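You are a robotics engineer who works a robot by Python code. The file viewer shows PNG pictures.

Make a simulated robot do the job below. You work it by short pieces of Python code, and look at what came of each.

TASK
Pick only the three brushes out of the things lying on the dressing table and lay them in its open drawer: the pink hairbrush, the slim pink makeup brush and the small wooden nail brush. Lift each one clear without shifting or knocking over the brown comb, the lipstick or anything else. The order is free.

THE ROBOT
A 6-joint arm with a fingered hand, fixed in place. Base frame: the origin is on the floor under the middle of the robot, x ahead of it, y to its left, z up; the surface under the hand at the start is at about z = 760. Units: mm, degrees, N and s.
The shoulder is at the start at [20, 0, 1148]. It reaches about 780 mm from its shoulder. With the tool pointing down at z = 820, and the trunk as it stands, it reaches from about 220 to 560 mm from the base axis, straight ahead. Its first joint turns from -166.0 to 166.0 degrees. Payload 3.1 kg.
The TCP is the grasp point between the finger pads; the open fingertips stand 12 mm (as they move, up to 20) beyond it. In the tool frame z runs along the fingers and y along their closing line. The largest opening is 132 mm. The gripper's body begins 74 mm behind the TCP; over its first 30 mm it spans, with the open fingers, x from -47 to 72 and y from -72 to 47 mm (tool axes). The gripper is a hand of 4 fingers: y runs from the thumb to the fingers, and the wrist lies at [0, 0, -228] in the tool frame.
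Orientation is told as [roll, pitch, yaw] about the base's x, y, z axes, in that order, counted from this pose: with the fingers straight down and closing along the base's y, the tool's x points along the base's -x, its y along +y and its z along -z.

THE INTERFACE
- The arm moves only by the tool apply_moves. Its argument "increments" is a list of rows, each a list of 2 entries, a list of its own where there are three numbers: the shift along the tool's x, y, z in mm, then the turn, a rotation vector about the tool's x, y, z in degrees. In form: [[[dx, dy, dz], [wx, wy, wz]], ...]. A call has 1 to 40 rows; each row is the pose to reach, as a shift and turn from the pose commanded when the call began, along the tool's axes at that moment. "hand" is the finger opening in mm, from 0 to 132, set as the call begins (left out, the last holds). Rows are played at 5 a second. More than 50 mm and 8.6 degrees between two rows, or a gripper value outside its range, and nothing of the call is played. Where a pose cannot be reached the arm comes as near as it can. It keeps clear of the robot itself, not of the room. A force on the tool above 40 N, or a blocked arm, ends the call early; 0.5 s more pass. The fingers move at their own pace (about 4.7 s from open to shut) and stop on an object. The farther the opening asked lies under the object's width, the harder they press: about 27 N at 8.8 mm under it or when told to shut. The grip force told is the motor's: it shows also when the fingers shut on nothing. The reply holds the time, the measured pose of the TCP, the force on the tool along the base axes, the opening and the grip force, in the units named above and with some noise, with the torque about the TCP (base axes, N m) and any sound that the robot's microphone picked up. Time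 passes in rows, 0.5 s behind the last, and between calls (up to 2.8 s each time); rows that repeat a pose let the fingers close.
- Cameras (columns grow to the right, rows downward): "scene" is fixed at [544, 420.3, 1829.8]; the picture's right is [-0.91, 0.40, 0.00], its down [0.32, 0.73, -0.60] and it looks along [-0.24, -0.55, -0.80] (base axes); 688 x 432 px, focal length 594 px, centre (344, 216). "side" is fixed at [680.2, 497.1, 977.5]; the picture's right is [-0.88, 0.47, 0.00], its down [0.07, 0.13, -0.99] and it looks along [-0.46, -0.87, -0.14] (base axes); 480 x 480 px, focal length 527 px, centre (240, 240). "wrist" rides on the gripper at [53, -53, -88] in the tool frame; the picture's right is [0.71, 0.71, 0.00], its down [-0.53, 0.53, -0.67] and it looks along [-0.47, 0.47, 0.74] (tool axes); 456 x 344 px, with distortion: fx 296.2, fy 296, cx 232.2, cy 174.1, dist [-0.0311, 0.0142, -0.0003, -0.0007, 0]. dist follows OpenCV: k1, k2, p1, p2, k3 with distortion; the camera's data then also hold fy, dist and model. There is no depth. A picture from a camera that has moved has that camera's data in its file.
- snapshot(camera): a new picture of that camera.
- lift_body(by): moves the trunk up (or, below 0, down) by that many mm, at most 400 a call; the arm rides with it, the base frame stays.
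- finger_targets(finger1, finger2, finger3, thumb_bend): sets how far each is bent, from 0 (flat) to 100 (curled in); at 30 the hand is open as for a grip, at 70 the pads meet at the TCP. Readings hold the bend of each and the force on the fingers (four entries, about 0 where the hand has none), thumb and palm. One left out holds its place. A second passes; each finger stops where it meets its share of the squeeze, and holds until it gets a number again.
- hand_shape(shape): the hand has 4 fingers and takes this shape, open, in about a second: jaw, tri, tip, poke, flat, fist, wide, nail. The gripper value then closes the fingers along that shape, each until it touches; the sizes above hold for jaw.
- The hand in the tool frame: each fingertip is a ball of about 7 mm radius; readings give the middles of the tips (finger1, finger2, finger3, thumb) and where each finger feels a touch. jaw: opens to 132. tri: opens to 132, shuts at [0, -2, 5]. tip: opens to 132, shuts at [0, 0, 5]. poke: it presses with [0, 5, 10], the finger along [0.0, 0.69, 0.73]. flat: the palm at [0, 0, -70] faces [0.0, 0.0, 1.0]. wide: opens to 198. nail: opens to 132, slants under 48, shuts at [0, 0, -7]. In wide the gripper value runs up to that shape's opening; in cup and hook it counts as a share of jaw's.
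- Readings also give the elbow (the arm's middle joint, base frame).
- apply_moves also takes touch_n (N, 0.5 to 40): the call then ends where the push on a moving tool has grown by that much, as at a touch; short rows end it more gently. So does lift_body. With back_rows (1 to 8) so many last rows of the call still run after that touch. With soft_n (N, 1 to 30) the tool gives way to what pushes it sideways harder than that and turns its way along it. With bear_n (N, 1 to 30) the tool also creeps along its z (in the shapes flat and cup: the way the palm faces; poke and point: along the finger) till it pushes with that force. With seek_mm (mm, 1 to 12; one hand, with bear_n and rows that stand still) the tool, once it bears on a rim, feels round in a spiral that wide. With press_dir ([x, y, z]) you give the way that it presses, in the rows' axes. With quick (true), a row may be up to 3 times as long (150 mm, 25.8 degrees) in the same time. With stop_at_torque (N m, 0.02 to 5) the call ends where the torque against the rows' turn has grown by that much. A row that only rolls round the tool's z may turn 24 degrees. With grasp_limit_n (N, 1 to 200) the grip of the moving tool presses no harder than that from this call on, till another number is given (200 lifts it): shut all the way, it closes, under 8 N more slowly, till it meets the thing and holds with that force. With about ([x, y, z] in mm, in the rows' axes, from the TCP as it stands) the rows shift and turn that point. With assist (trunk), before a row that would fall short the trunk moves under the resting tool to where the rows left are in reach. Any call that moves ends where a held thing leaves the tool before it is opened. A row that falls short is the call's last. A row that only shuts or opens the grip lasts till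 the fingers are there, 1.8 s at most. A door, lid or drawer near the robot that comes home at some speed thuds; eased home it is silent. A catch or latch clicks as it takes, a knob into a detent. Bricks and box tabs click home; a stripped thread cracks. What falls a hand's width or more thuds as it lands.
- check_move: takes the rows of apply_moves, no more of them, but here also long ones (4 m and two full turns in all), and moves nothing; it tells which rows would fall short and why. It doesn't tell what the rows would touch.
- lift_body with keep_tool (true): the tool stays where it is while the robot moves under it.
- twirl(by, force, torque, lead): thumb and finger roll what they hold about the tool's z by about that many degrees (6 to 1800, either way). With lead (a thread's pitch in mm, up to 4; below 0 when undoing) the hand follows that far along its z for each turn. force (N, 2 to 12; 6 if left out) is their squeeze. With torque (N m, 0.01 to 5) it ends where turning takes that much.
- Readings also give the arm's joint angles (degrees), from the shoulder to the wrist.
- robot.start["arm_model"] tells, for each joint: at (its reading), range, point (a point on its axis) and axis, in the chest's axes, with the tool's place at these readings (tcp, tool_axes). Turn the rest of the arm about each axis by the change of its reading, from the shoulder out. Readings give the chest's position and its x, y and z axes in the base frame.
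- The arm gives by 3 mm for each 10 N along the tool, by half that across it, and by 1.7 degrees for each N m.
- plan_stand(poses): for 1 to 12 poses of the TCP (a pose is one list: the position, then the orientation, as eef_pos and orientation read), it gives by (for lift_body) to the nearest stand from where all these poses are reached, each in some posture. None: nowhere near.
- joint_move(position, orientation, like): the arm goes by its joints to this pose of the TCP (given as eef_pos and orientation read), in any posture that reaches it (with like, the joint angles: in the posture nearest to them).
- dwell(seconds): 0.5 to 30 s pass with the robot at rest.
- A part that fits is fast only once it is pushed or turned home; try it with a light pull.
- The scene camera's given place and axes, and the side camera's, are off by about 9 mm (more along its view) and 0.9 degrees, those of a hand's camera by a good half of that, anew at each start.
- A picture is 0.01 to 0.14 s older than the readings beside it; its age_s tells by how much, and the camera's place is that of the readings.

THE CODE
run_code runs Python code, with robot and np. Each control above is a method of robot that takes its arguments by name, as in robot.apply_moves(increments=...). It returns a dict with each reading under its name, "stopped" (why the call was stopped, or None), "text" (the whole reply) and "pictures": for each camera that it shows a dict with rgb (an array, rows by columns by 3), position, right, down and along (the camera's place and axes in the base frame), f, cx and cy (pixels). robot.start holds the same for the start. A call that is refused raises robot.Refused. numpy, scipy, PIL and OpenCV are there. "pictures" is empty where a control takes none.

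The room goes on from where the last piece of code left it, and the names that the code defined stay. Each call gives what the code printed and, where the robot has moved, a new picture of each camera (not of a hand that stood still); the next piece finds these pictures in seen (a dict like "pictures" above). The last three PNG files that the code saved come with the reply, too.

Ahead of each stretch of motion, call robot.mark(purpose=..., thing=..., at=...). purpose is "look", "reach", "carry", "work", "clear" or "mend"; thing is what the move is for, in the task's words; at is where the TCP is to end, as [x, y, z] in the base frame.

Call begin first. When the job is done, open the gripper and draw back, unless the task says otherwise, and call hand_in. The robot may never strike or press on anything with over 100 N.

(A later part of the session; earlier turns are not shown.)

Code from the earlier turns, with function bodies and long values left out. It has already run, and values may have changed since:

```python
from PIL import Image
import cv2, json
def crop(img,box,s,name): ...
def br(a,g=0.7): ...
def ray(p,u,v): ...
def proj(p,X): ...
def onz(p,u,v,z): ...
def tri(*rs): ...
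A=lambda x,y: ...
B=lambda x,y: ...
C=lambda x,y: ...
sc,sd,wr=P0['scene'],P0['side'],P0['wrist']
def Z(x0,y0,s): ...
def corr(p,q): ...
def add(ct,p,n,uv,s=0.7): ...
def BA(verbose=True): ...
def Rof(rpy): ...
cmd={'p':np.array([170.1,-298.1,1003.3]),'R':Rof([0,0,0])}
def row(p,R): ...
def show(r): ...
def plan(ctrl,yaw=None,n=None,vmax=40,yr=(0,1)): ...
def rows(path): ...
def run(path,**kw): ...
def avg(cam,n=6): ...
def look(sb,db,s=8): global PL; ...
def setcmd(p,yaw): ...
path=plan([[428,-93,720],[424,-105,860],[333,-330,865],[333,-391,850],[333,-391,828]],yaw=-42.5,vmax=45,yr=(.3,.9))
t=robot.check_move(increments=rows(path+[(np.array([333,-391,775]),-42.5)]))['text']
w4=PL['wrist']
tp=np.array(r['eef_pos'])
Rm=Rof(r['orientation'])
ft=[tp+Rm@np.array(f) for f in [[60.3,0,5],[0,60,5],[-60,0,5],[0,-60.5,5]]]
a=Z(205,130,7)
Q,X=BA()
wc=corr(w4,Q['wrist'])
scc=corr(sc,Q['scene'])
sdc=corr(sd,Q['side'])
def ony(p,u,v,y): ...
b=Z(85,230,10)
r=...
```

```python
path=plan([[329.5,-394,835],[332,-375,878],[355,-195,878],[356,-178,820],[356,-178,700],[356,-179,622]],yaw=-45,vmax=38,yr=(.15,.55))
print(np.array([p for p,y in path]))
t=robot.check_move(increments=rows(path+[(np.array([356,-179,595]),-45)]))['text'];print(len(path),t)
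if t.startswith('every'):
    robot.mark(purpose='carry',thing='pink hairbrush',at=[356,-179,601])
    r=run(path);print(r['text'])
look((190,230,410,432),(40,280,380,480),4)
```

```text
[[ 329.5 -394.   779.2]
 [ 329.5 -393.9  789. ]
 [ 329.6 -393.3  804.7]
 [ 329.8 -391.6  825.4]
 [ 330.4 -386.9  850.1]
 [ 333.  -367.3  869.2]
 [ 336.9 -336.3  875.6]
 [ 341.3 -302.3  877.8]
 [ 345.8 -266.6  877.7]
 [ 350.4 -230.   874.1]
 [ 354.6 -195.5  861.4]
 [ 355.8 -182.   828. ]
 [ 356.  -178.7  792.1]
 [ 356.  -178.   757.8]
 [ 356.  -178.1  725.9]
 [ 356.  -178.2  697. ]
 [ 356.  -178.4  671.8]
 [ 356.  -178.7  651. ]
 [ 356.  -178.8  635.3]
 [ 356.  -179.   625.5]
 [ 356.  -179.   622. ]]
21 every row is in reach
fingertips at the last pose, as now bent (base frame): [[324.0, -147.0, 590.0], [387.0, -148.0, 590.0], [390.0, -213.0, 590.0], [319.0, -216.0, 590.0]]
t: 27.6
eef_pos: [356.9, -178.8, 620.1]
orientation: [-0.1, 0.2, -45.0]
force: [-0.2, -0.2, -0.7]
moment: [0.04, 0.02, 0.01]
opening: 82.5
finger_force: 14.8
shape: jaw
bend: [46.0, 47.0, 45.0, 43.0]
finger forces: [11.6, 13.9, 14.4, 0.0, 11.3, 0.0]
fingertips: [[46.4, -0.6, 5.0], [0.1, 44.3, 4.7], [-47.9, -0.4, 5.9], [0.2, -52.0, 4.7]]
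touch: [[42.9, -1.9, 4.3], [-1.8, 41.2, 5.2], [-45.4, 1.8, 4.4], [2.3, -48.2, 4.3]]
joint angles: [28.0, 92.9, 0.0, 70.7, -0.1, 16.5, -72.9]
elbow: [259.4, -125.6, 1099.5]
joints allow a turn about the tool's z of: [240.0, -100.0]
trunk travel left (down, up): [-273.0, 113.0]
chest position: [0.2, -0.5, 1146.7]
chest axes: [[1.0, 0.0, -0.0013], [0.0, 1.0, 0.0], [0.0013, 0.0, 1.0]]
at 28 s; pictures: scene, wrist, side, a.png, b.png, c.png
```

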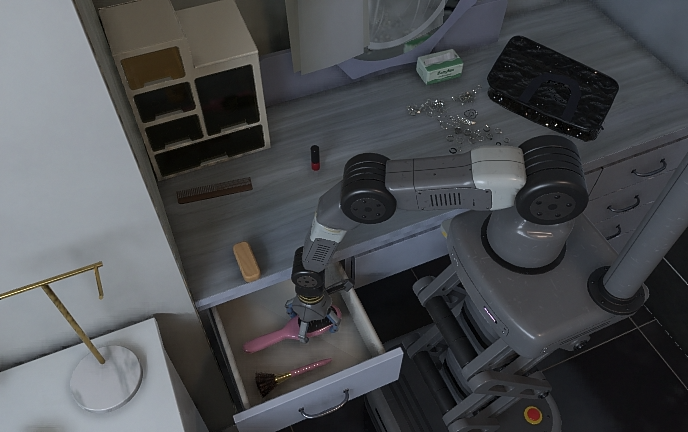

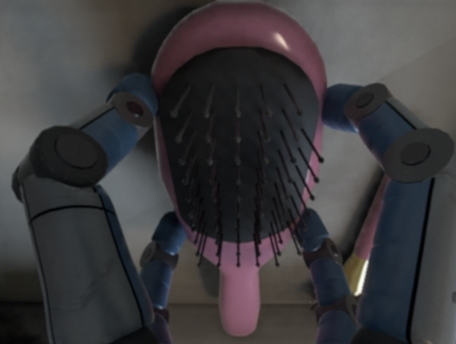

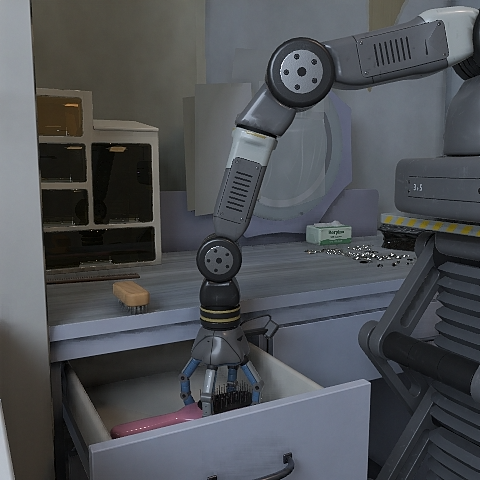

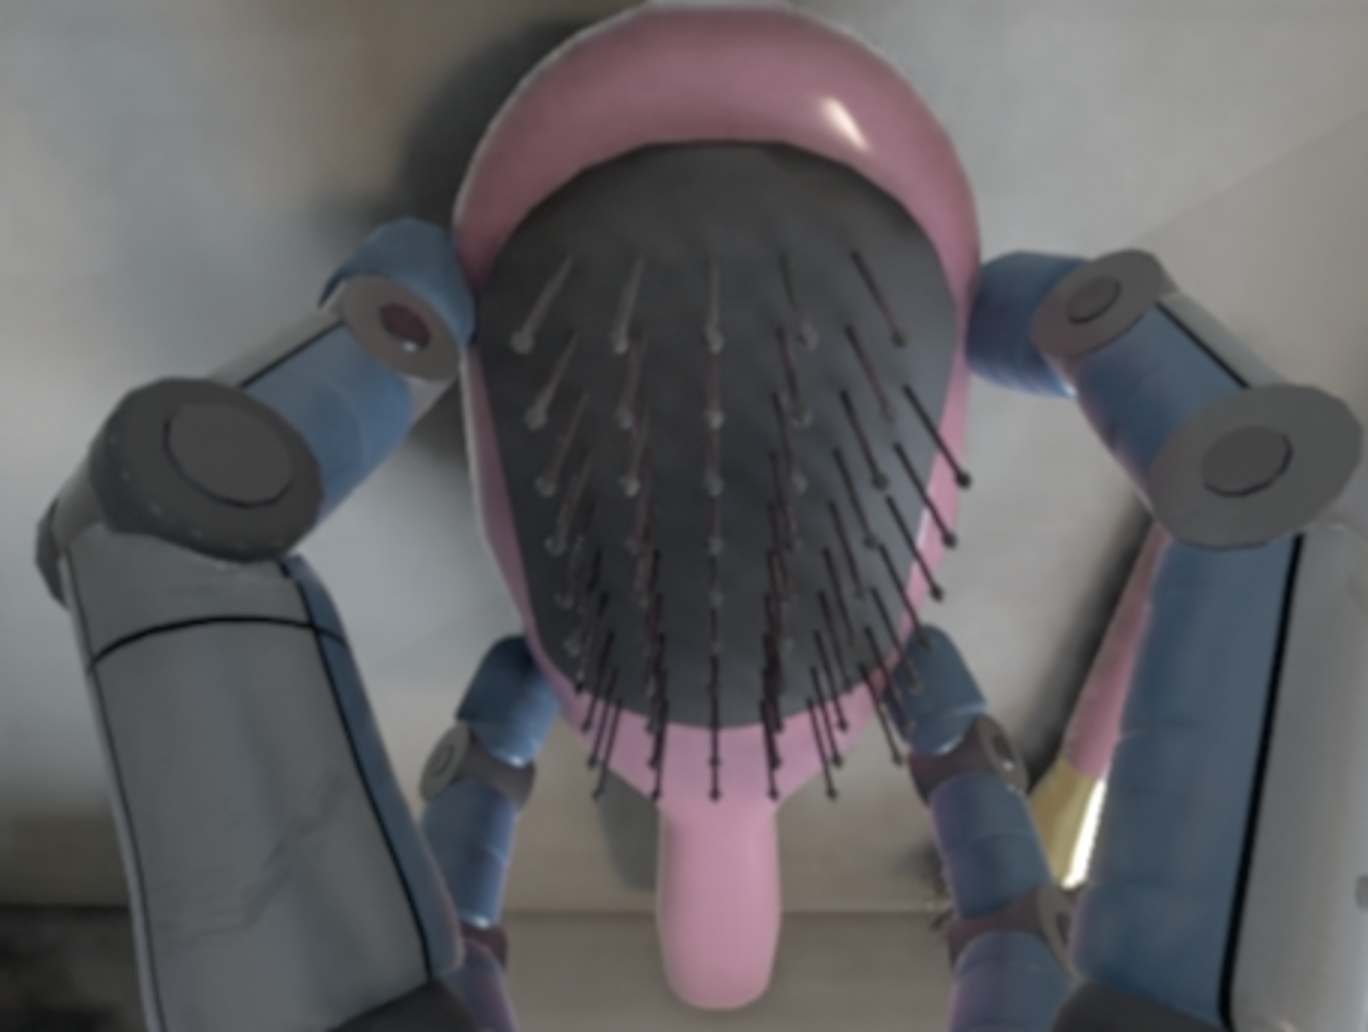

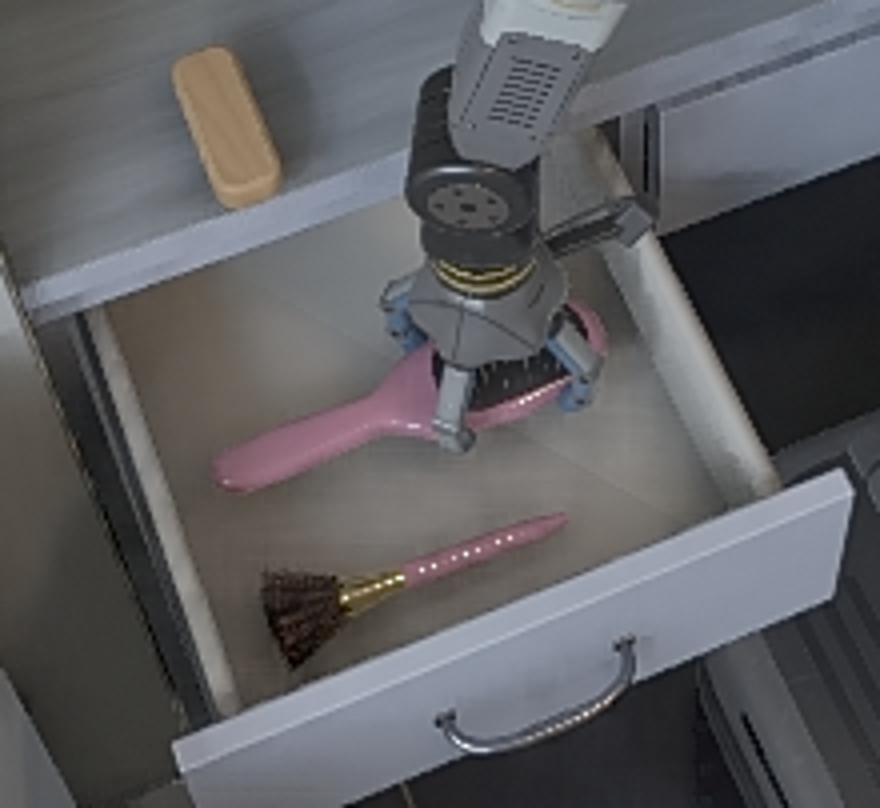

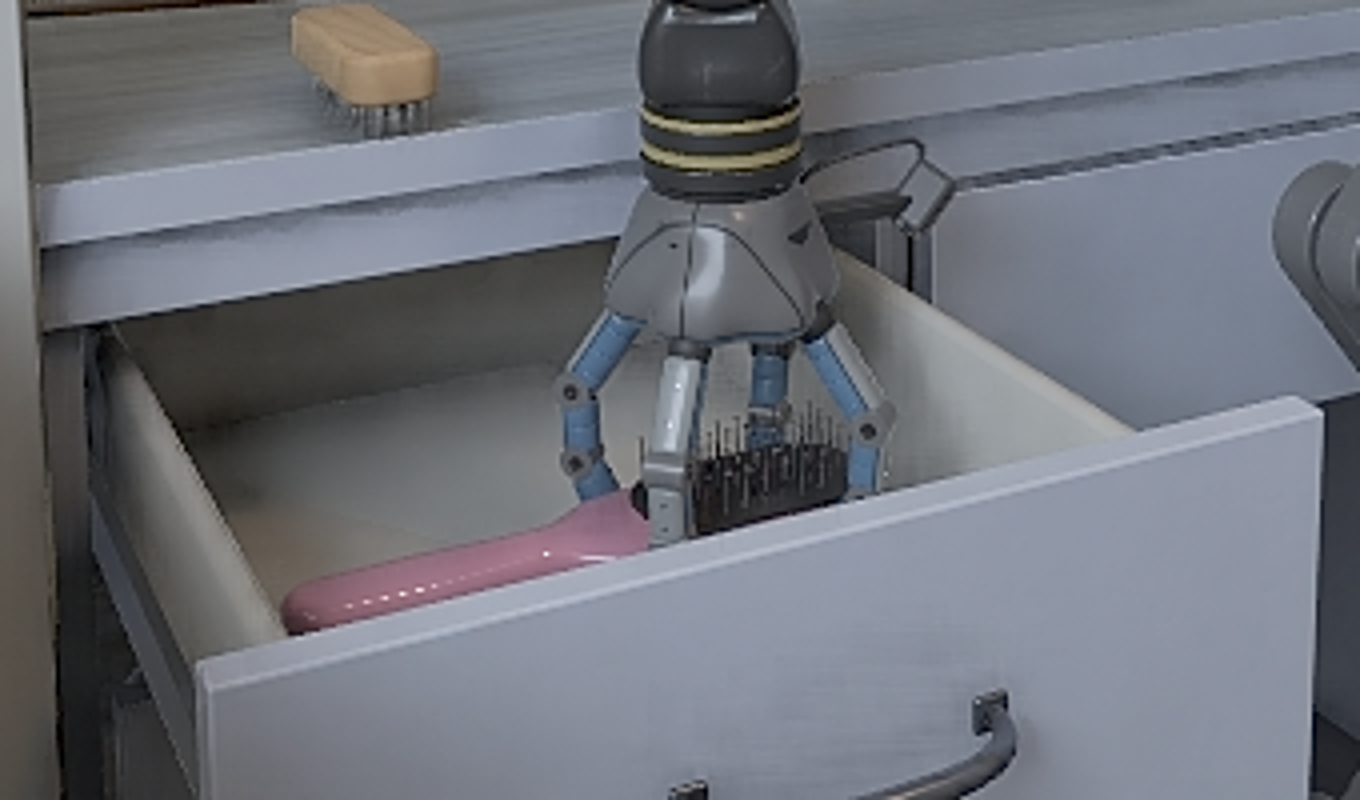

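```python
zs=[(617,-180.5),(612.5,-182),(608.5,-183),(606,-183),(604.5,-183),(603,-183),(601.5,-183),(600,-183),(598.5,-183),(597,-183),(596,-183)]
r=run([(np.array([356,y,z]),-45) for z,y in zs],touch_n=2);print(r['text'])
print(robot.check_move(increments=[[[0,0,0],[0,0,0]]])['text'])
```

```text
t: 30.2
eef_pos: [356.4, -182.7, 599.2]
orientation: [-0.1, 0.2, -45.0]
force: [0.0, 0.4, -0.4]
moment: [0.04, 0.05, 0.01]
opening: 82.3
finger_force: 14.2
shape: jaw
bend: [46.0, 47.0, 45.0, 44.0]
finger forces: [11.4, 14.0, 15.1, 0.0, 10.5, 0.1]
fingertips: [[46.4, -0.6, 5.0], [0.1, 44.3, 4.7], [-47.9, -0.4, 5.9], [0.2, -52.0, 4.7]]
touch: [[43.2, -2.3, 4.8], [-1.5, 41.6, 4.6], [-45.0, 1.8, 4.5], [2.9, -48.3, 4.1]]
joint angles: [28.5, 98.2, 0.0, 63.7, -0.1, 18.2, -73.4]
elbow: [255.2, -126.5, 1074.4]
joints allow a turn about the tool's z of: [240.0, -100.0]
trunk travel left (down, up): [-273.0, 113.0]
chest position: [1.9, 0.3, 1147.3]
chest axes: [[1.0, 0.0, -0.0013], [0.0, 1.0, -0.0001], [0.0013, 0.0001, 1.0]]
stopped in row 11: the force on the tool changed by as much as was asked; the commanded pose now lies on the row's line, as far along as the tool got
every row is in reach
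fingertips at the last pose, as now bent (base frame): [[324.0, -150.0, 594.0], [387.0, -152.0, 594.0], [390.0, -217.0, 594.0], [319.0, -220.0, 594.0]]
at 30 s; pictures: scene, wrist, side
```

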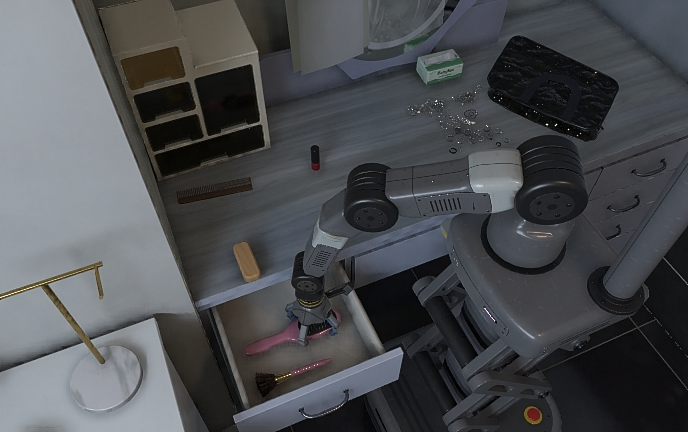

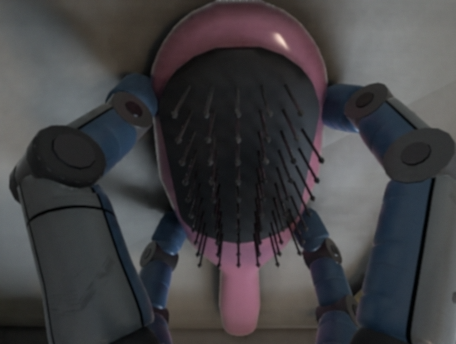

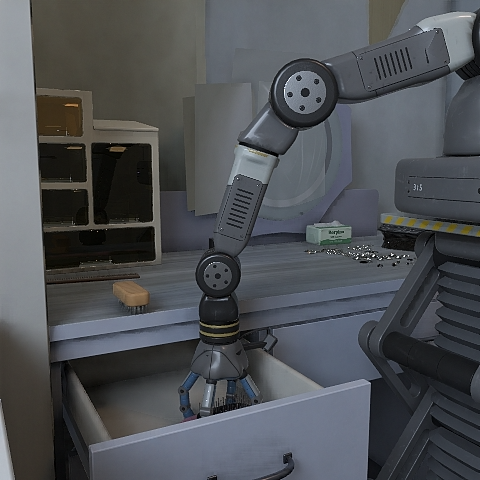

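```python
setcmd([356,-183,599],-45)
robot.mark(purpose='clear',thing='pink hairbrush',at=[356,-183,599])
r=run([(cmd['p'],cmd['yaw'])],hand=100);print(r['opening'],r['finger forces'],r['fingertips'],r['force'],r['stopped'])
path=plan([[356,-183,645],[360,-170,700],[385,-168,800],[420,-215,852],[458,-287,850],[458,-287,826]],yaw=-45.3,vmax=42)
print(np.array([p for p,y in path]))
t=robot.check_move(increments=rows(path+[(np.array([458,-287,786]),-45.3)]))['text'];print(len(path),t)
if r['opening']>94 and max(r['finger forces'])<1 and t.startswith('every'):
    robot.mark(purpose='reach',thing='small wooden nail brush',at=[458,-287,788])
    r=run(path);print(r['text'])
look((190,170,310,300),(70,190,210,330),8)
```

```text
102.0 [0.0, 0.0, 0.0, 0.1, 0.1, 0.0] [[57.4, 0.5, 4.9], [0.4, 56.8, 6.2], [-56.4, -0.4, 6.1], [-0.1, -56.9, 4.7]] [0.0, 0.0, -0.1] None
[[ 356.  -183.   604.4]
 [ 356.1 -182.6  619.5]
 [ 356.6 -181.2  642.6]
 [ 358.  -176.7  671.8]
 [ 362.6 -171.4  705.6]
 [ 370.6 -169.2  742.4]
 [ 381.2 -171.   780.1]
 [ 395.6 -183.   814.5]
 [ 412.7 -206.   838.7]
 [ 429.6 -233.7  849.8]
 [ 443.6 -259.7  850.4]
 [ 453.8 -279.1  843.5]
 [ 457.7 -286.5  831.3]
 [ 458.  -287.   826. ]]
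14 every row is in reach
fingertips at the last pose, as now bent (base frame): [[418.0, -247.0, 781.0], [499.0, -247.0, 780.0], [498.0, -328.0, 780.0], [418.0, -327.0, 781.0]]
t: 34.6
eef_pos: [459.7, -287.0, 825.5]
orientation: [-0.1, 0.2, -45.0]
force: [-0.1, 0.1, 0.2]
moment: [0.01, -0.01, 0.0]
opening: 101.0
finger_force: 0.0
shape: jaw
bend: [40.0, 40.0, 40.0, 40.0]
finger forces: [0.0, 0.1, 0.1, 0.1, 0.0, 0.0]
fingertips: [[57.4, 0.5, 4.9], [0.4, 56.8, 6.2], [-56.4, -0.4, 6.1], [-0.1, -56.9, 4.7]]
joint angles: [33.2, 78.9, 0.0, 42.6, 0.0, 58.7, -78.2]
elbow: [249.5, -151.5, 1168.2]
joints allow a turn about the tool's z of: [250.0, -90.0]
trunk travel left (down, up): [-273.0, 113.0]
chest position: [2.0, 0.1, 1147.4]
chest axes: [[1.0, 0.0, -0.0014], [0.0, 1.0, 0.0001], [0.0014, -0.0001, 1.0]]
at 35 s; pictures: scene, wrist, side, a.png, b.png, c.png
```

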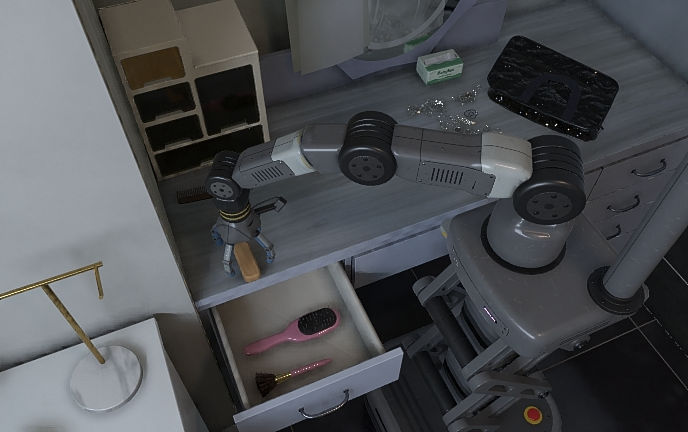

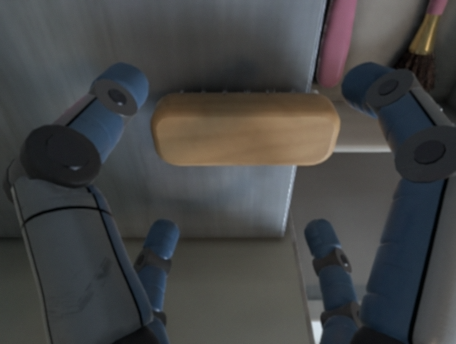

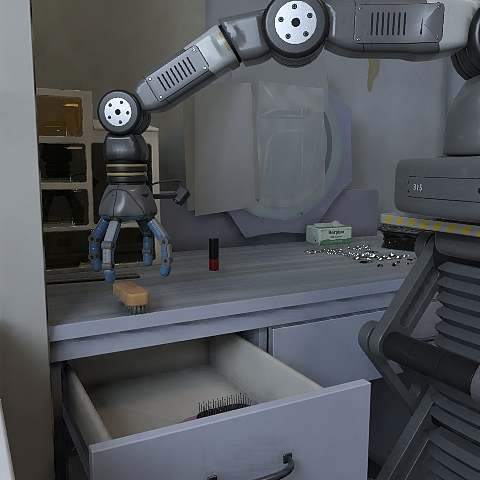

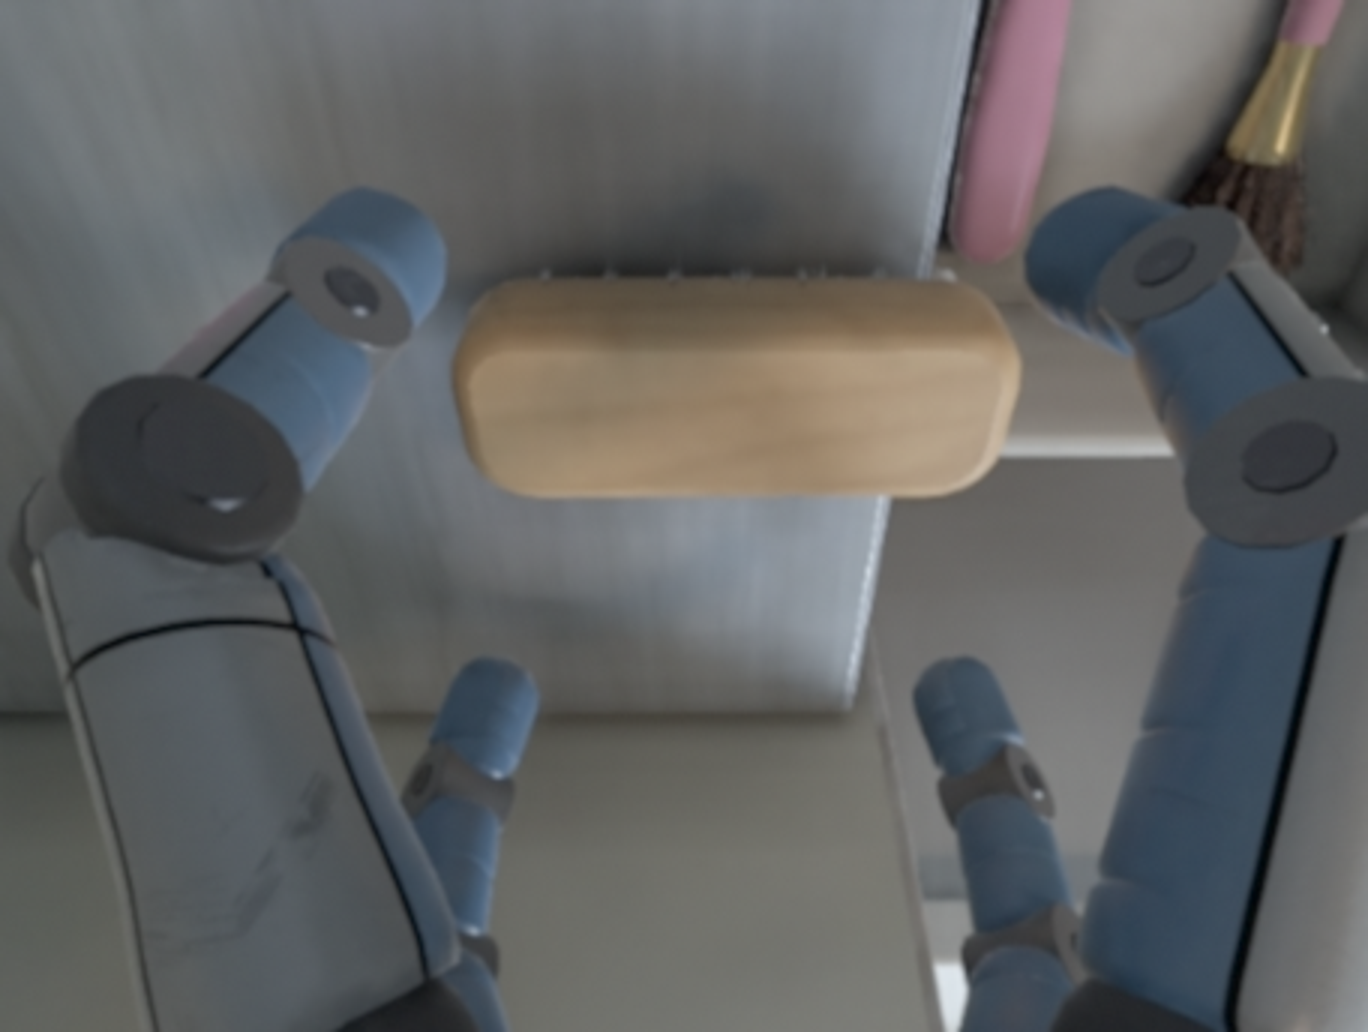

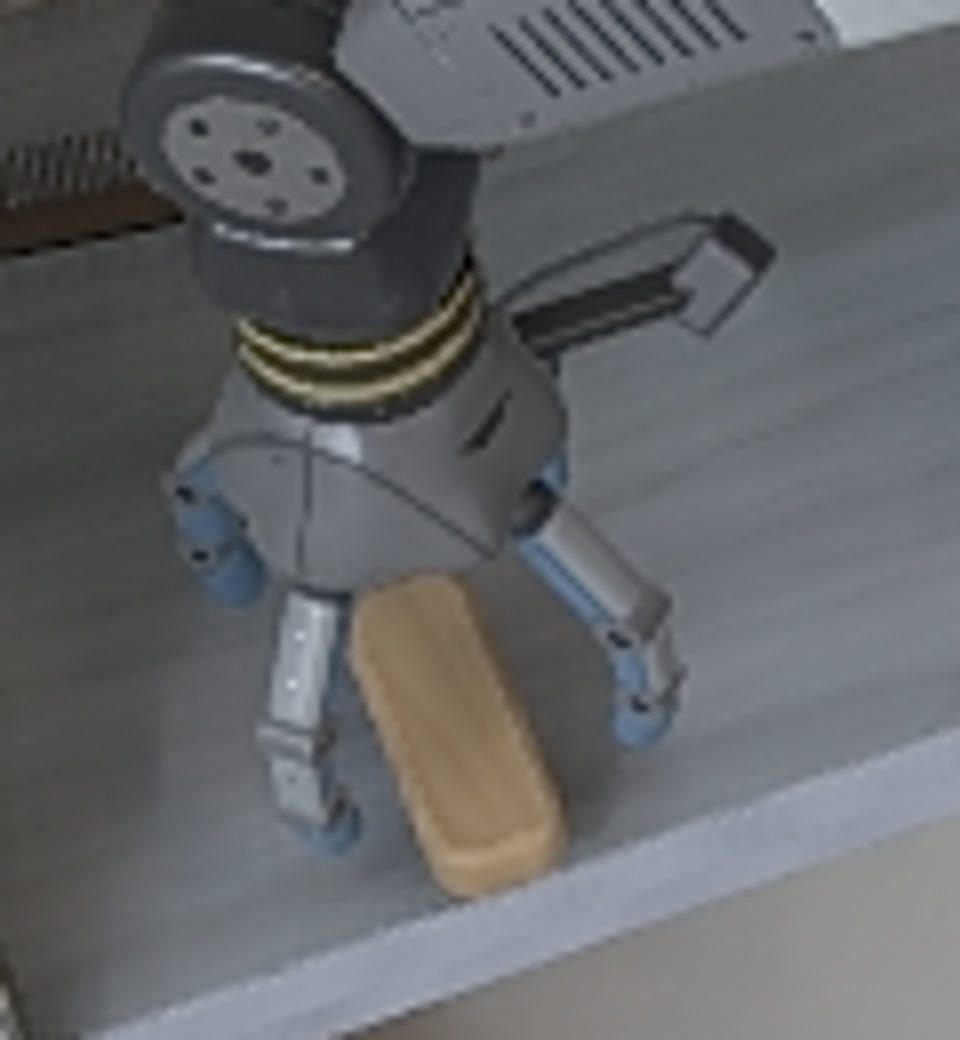

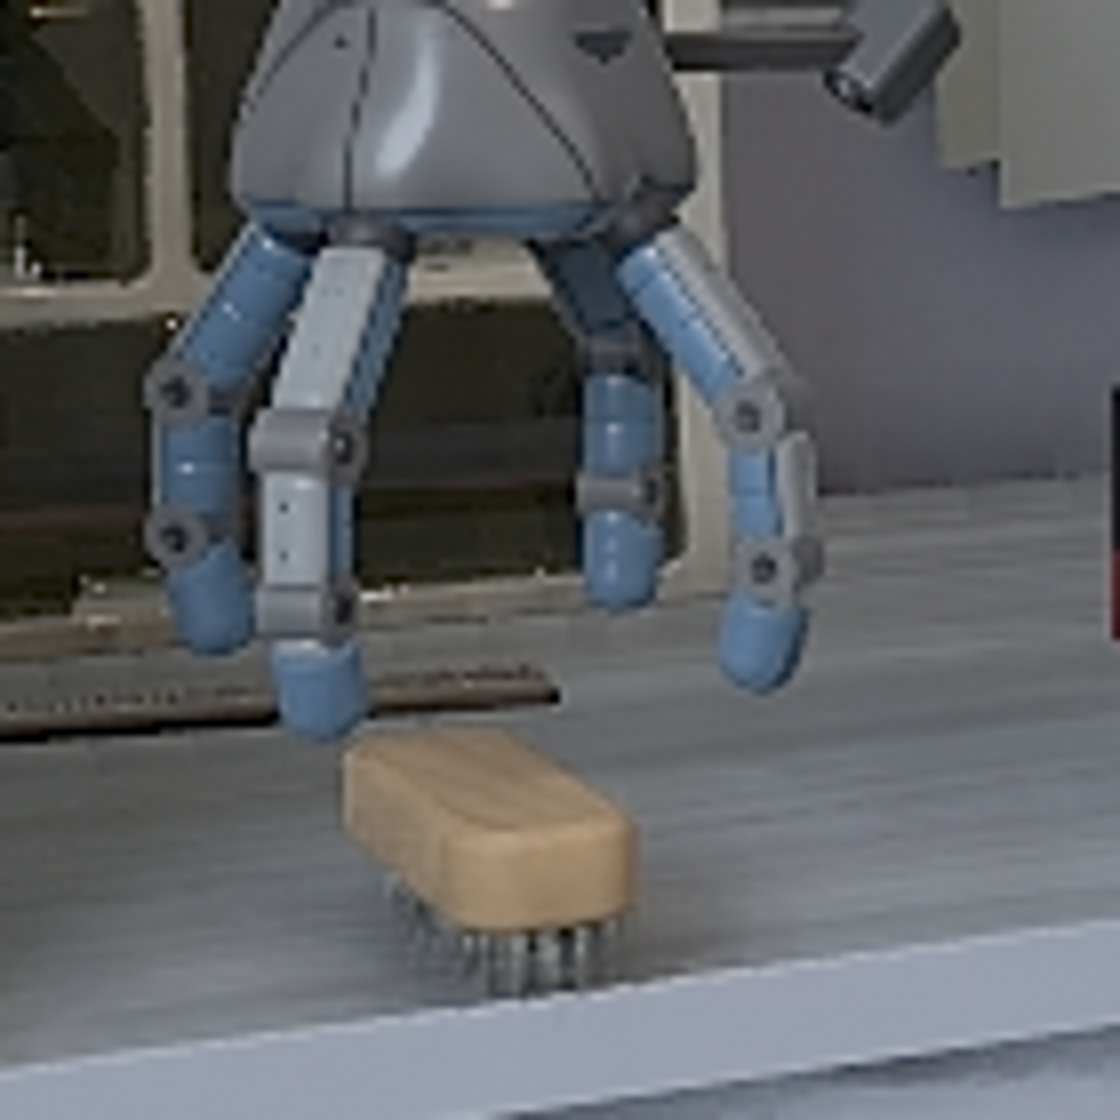

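```python
w5=PL['wrist'];wc=corr(w5,Q['wrist'])
print([onz(wc,*C(*u),792) for u in [(530,350),(940,350),(540,497),(930,497),(459,415),(1014,415)]])
tp=np.array(r['eef_pos']);Rm=Rof(r['orientation'])
ft=[tp+Rm@np.array(f) for f in r['fingertips']]
print([(proj(sdc,f)+.5-[70,190])*8 for f in ft],[(proj(scc,f)+.5-[190,170])*8 for f in ft])
im=cv2.resize(br(PL['scene']['rgb']).astype(np.uint8)[250:432,200:410],None,fx=6,fy=6,interpolation=cv2.INTER_CUBIC)
def dp(Xs,col):
    pp=np.array([(proj(scc,x)+.5-[200,250])*6 for x in Xs]).astype(np.int32);cv2.polylines(im,[pp],True,col,1)
cx,cy=318,-90
dp([[cx+i*17,cy+j*45,590] for i,j in [(1,1),(1,-1),(-1,-1),(-1,1)]],(0,255,0))
dp([[261,-28,678],[545,-28,678],[545,-250,678],[261,-250,678]],(255,255,0))
dp([[261,-28,585],[545,-28,585],[545,-250,585],[261,-250,585]],(255,0,0))
Image.fromarray(im).save('a.png')
```

```text
[array([ 447.9, -318.5,  792. ]), array([ 447.9, -253.1,  792. ]), array([ 478.4, -320.5,  792. ]), array([ 478.6, -249.4,  792. ]), array([ 460.4, -332.1,  792. ]), array([ 460.5, -238.3,  792. ])]
[array([746.1, 658.7]), array([318.4, 708.9]), array([215.6, 630.6]), array([610. , 587.1])] [array([630.8, 723.5]), array([326.8, 832. ]), array([236.9, 588.3]), array([529.3, 485.7])]
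at 35 s; pictures: a.png
```

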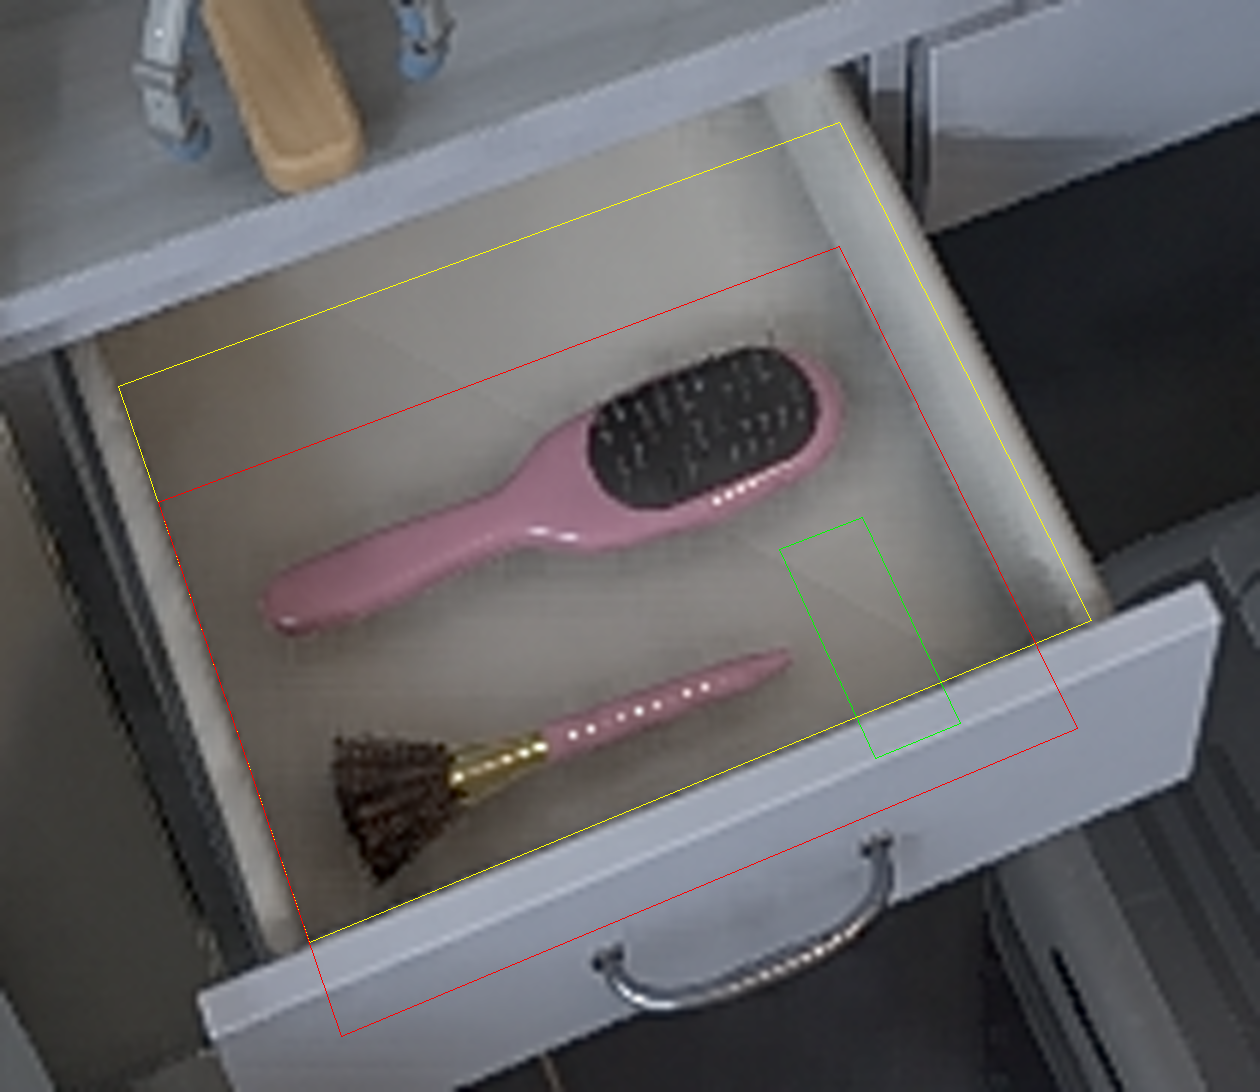

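```python
print('lift knee',tri(ray(scc,*A(1060,680)),ray(sdc,*B(1318,470))))
robot.mark(purpose='reach',thing='small wooden nail brush',at=[459.7,-285.5,788.5])
r=run(plan([[459.7,-285.5,788.5]],yaw=-45.3,n=5),hand=76);print(r['eef_pos'],r['orientation'],r['force'],r['stopped'],r['finger forces'],r['opening'])
if r['stopped'] is None and abs(r['force'][2])<3 and max(r['finger forces'])<1:
    r=run([(cmd['p'],cmd['yaw'])],hand=25,grasp_limit_n=12);print(r['text'])
look((190,170,310,300),(70,190,210,330),8)
```

```text
lift knee (array([ 141.6, -120.6,  713.2]), [2.4, 2.4])
[460.6, -285.6, 789.7] [-0.1, 0.2, -45.0] [0.1, -0.2, -0.1] None [0.0, 0.0, 0.0, 0.0, 0.0, 0.0] 75.3
t: 37.4
eef_pos: [459.9, -285.5, 788.5]
orientation: [-0.1, 0.1, -45.0]
force: [-0.8, -0.5, 0.3]
mean force: [-0.3, 0.13, 0.1]
moment: [-0.02, 0.02, 0.0]
opening: 49.9
finger_force: 11.6
shape: jaw
bend: [56.0, 55.0, 55.0, 55.0]
finger forces: [10.7, 10.8, 10.7, 0.0, 10.9, 0.0]
fingertips: [[31.1, 0.3, 5.4], [-0.2, 30.9, 5.3], [-31.4, 0.4, 5.3], [0.5, -30.7, 5.5]]
touch: [[28.0, 2.6, 5.0], [2.4, 29.5, 4.0], [-28.3, -2.8, 4.8], [-2.5, -28.1, 5.3]]
joint angles: [33.0, 86.6, 0.0, 35.0, 0.0, 58.4, -77.9]
elbow: [254.0, -151.6, 1129.3]
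joints allow a turn about the tool's z of: [250.0, -90.0]
trunk travel left (down, up): [-273.0, 113.0]
chest position: [2.0, -0.0, 1147.4]
chest axes: [[1.0, 0.0, -0.0014], [0.0, 1.0, 0.0001], [0.0014, -0.0001, 1.0]]
at 37 s; pictures: scene, wrist, side, a.png, b.png, c.png
```

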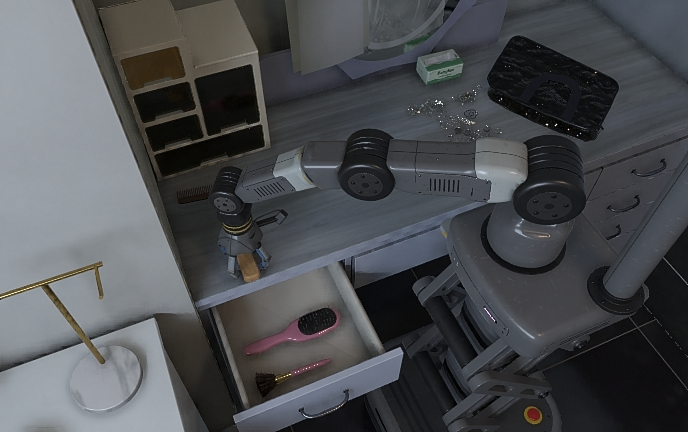

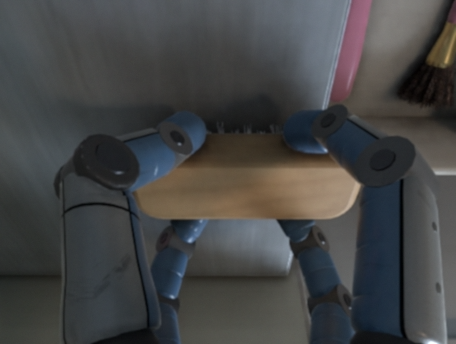

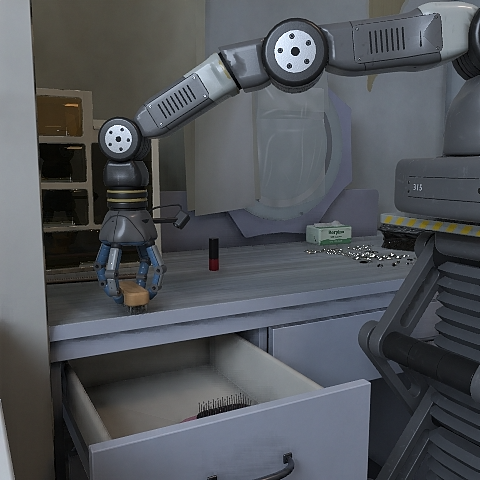

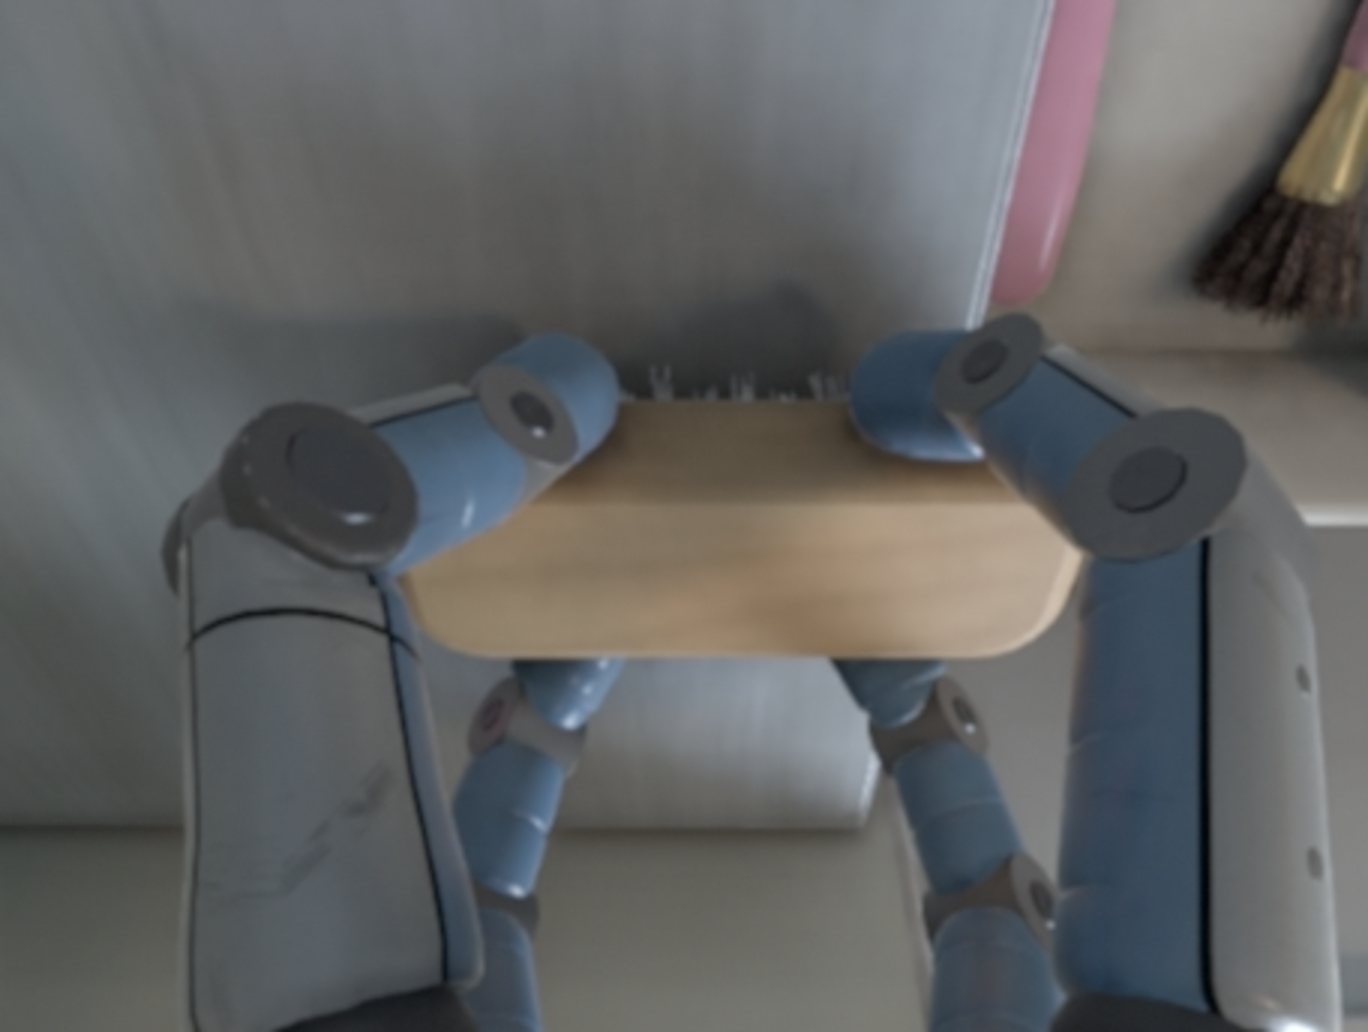

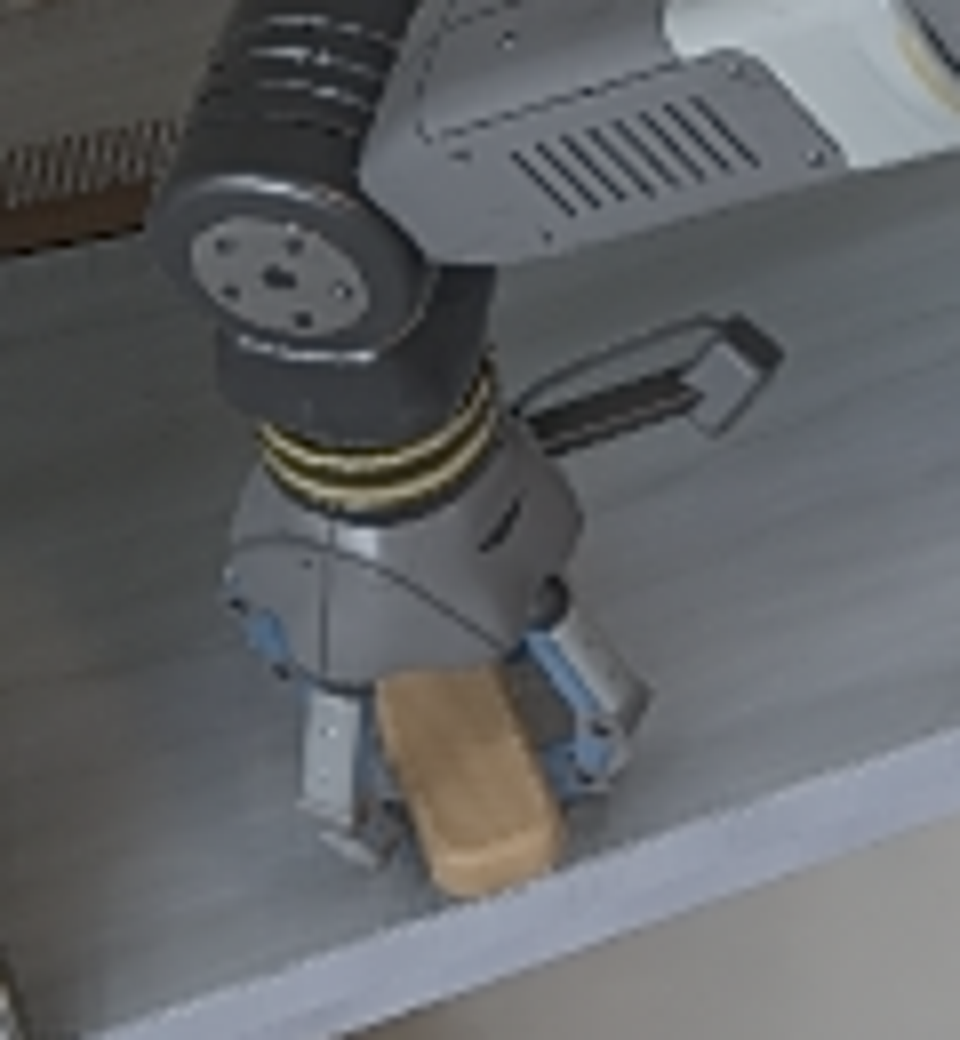

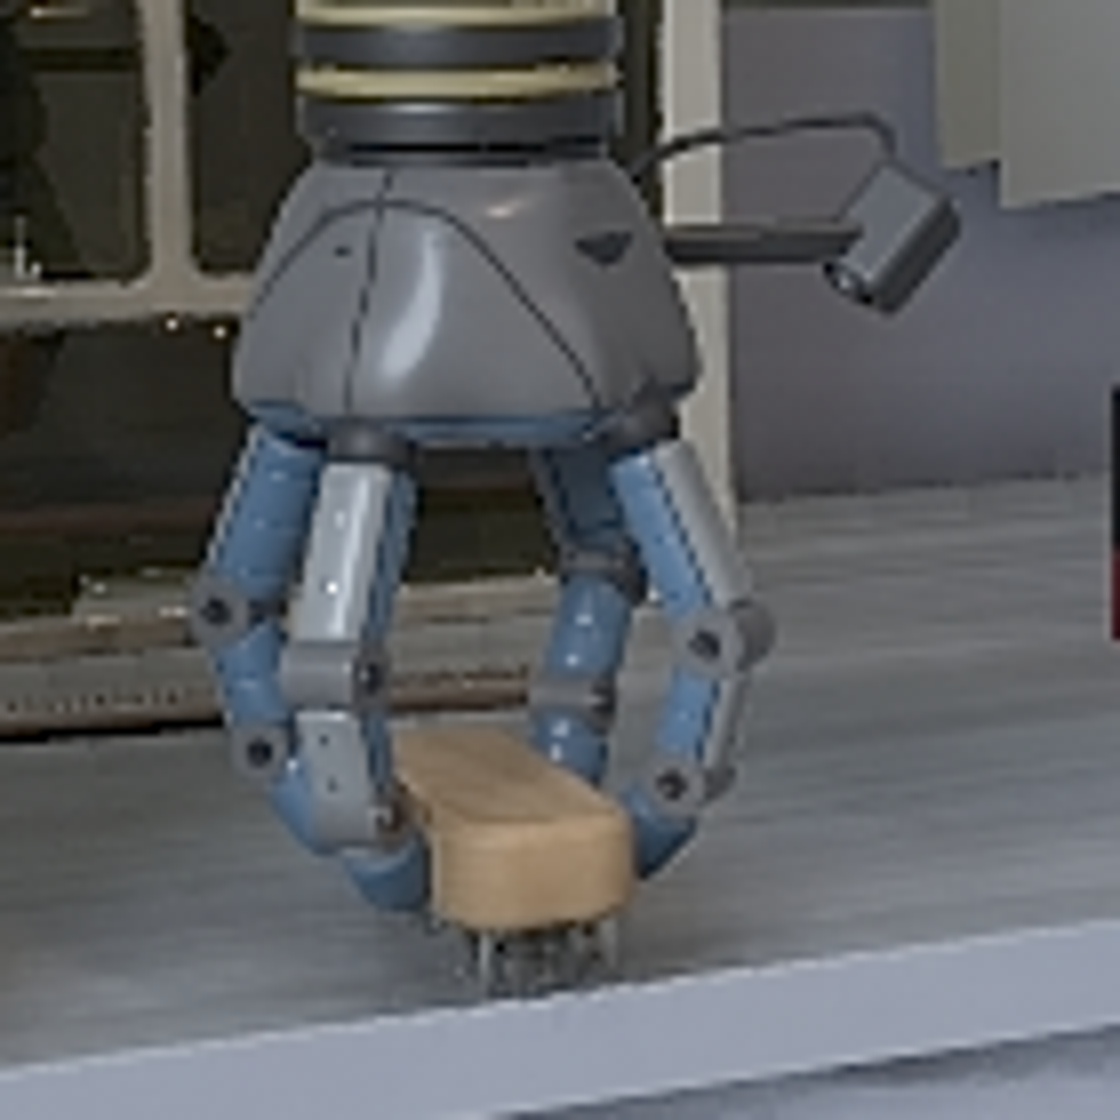

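```python
path=plan([[459.7,-285.5,825],[448,-268,858],[335,-110,850],[322,-91,780],[322,-91,700],[322,-91,636]],yaw=-45,vmax=38)
t=robot.check_move(increments=rows(path+[(np.array([322,-91,607]),-45)]))['text'];print(len(path),t)
if t.startswith('every'):
    robot.mark(purpose='carry',thing='small wooden nail brush',at=[322,-91,612.5])
    r=run(path);print(r['text'])
look((190,230,410,432),(40,280,380,480),4)
```

```text
19 every row is in reach
fingertips at the last pose, as now bent (base frame): [[300.0, -69.0, 602.0], [344.0, -69.0, 602.0], [344.0, -113.0, 602.0], [300.0, -113.0, 602.0]]
t: 41.6
eef_pos: [322.4, -90.1, 635.9]
orientation: [-0.1, 0.1, -45.0]
force: [0.1, -0.2, 0.0]
moment: [-0.01, -0.04, 0.02]
opening: 49.9
finger_force: 11.8
shape: jaw
bend: [56.0, 55.0, 55.0, 55.0]
finger forces: [10.6, 11.0, 10.7, 0.0, 10.9, 0.0]
fingertips: [[31.1, 0.3, 5.4], [-0.2, 30.9, 5.3], [-31.4, 0.4, 5.3], [0.5, -30.7, 5.5]]
touch: [[27.4, 3.5, 5.7], [3.4, 28.9, 4.6], [-28.6, -2.7, 4.7], [-2.2, -28.1, 4.7]]
joint angles: [16.7, 85.8, 0.0, 93.1, -0.6, 1.2, -61.1]
elbow: [284.5, -77.9, 1136.2]
joints allow a turn about the tool's z of: [320.0, -200.0]
trunk travel left (down, up): [-273.0, 113.0]
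chest position: [1.8, 0.6, 1147.4]
chest axes: [[1.0, 0.0, -0.0013], [0.0, 1.0, -0.0004], [0.0013, 0.0004, 1.0]]
at 42 s; pictures: scene, wrist, side, a.png, b.png, c.png
```

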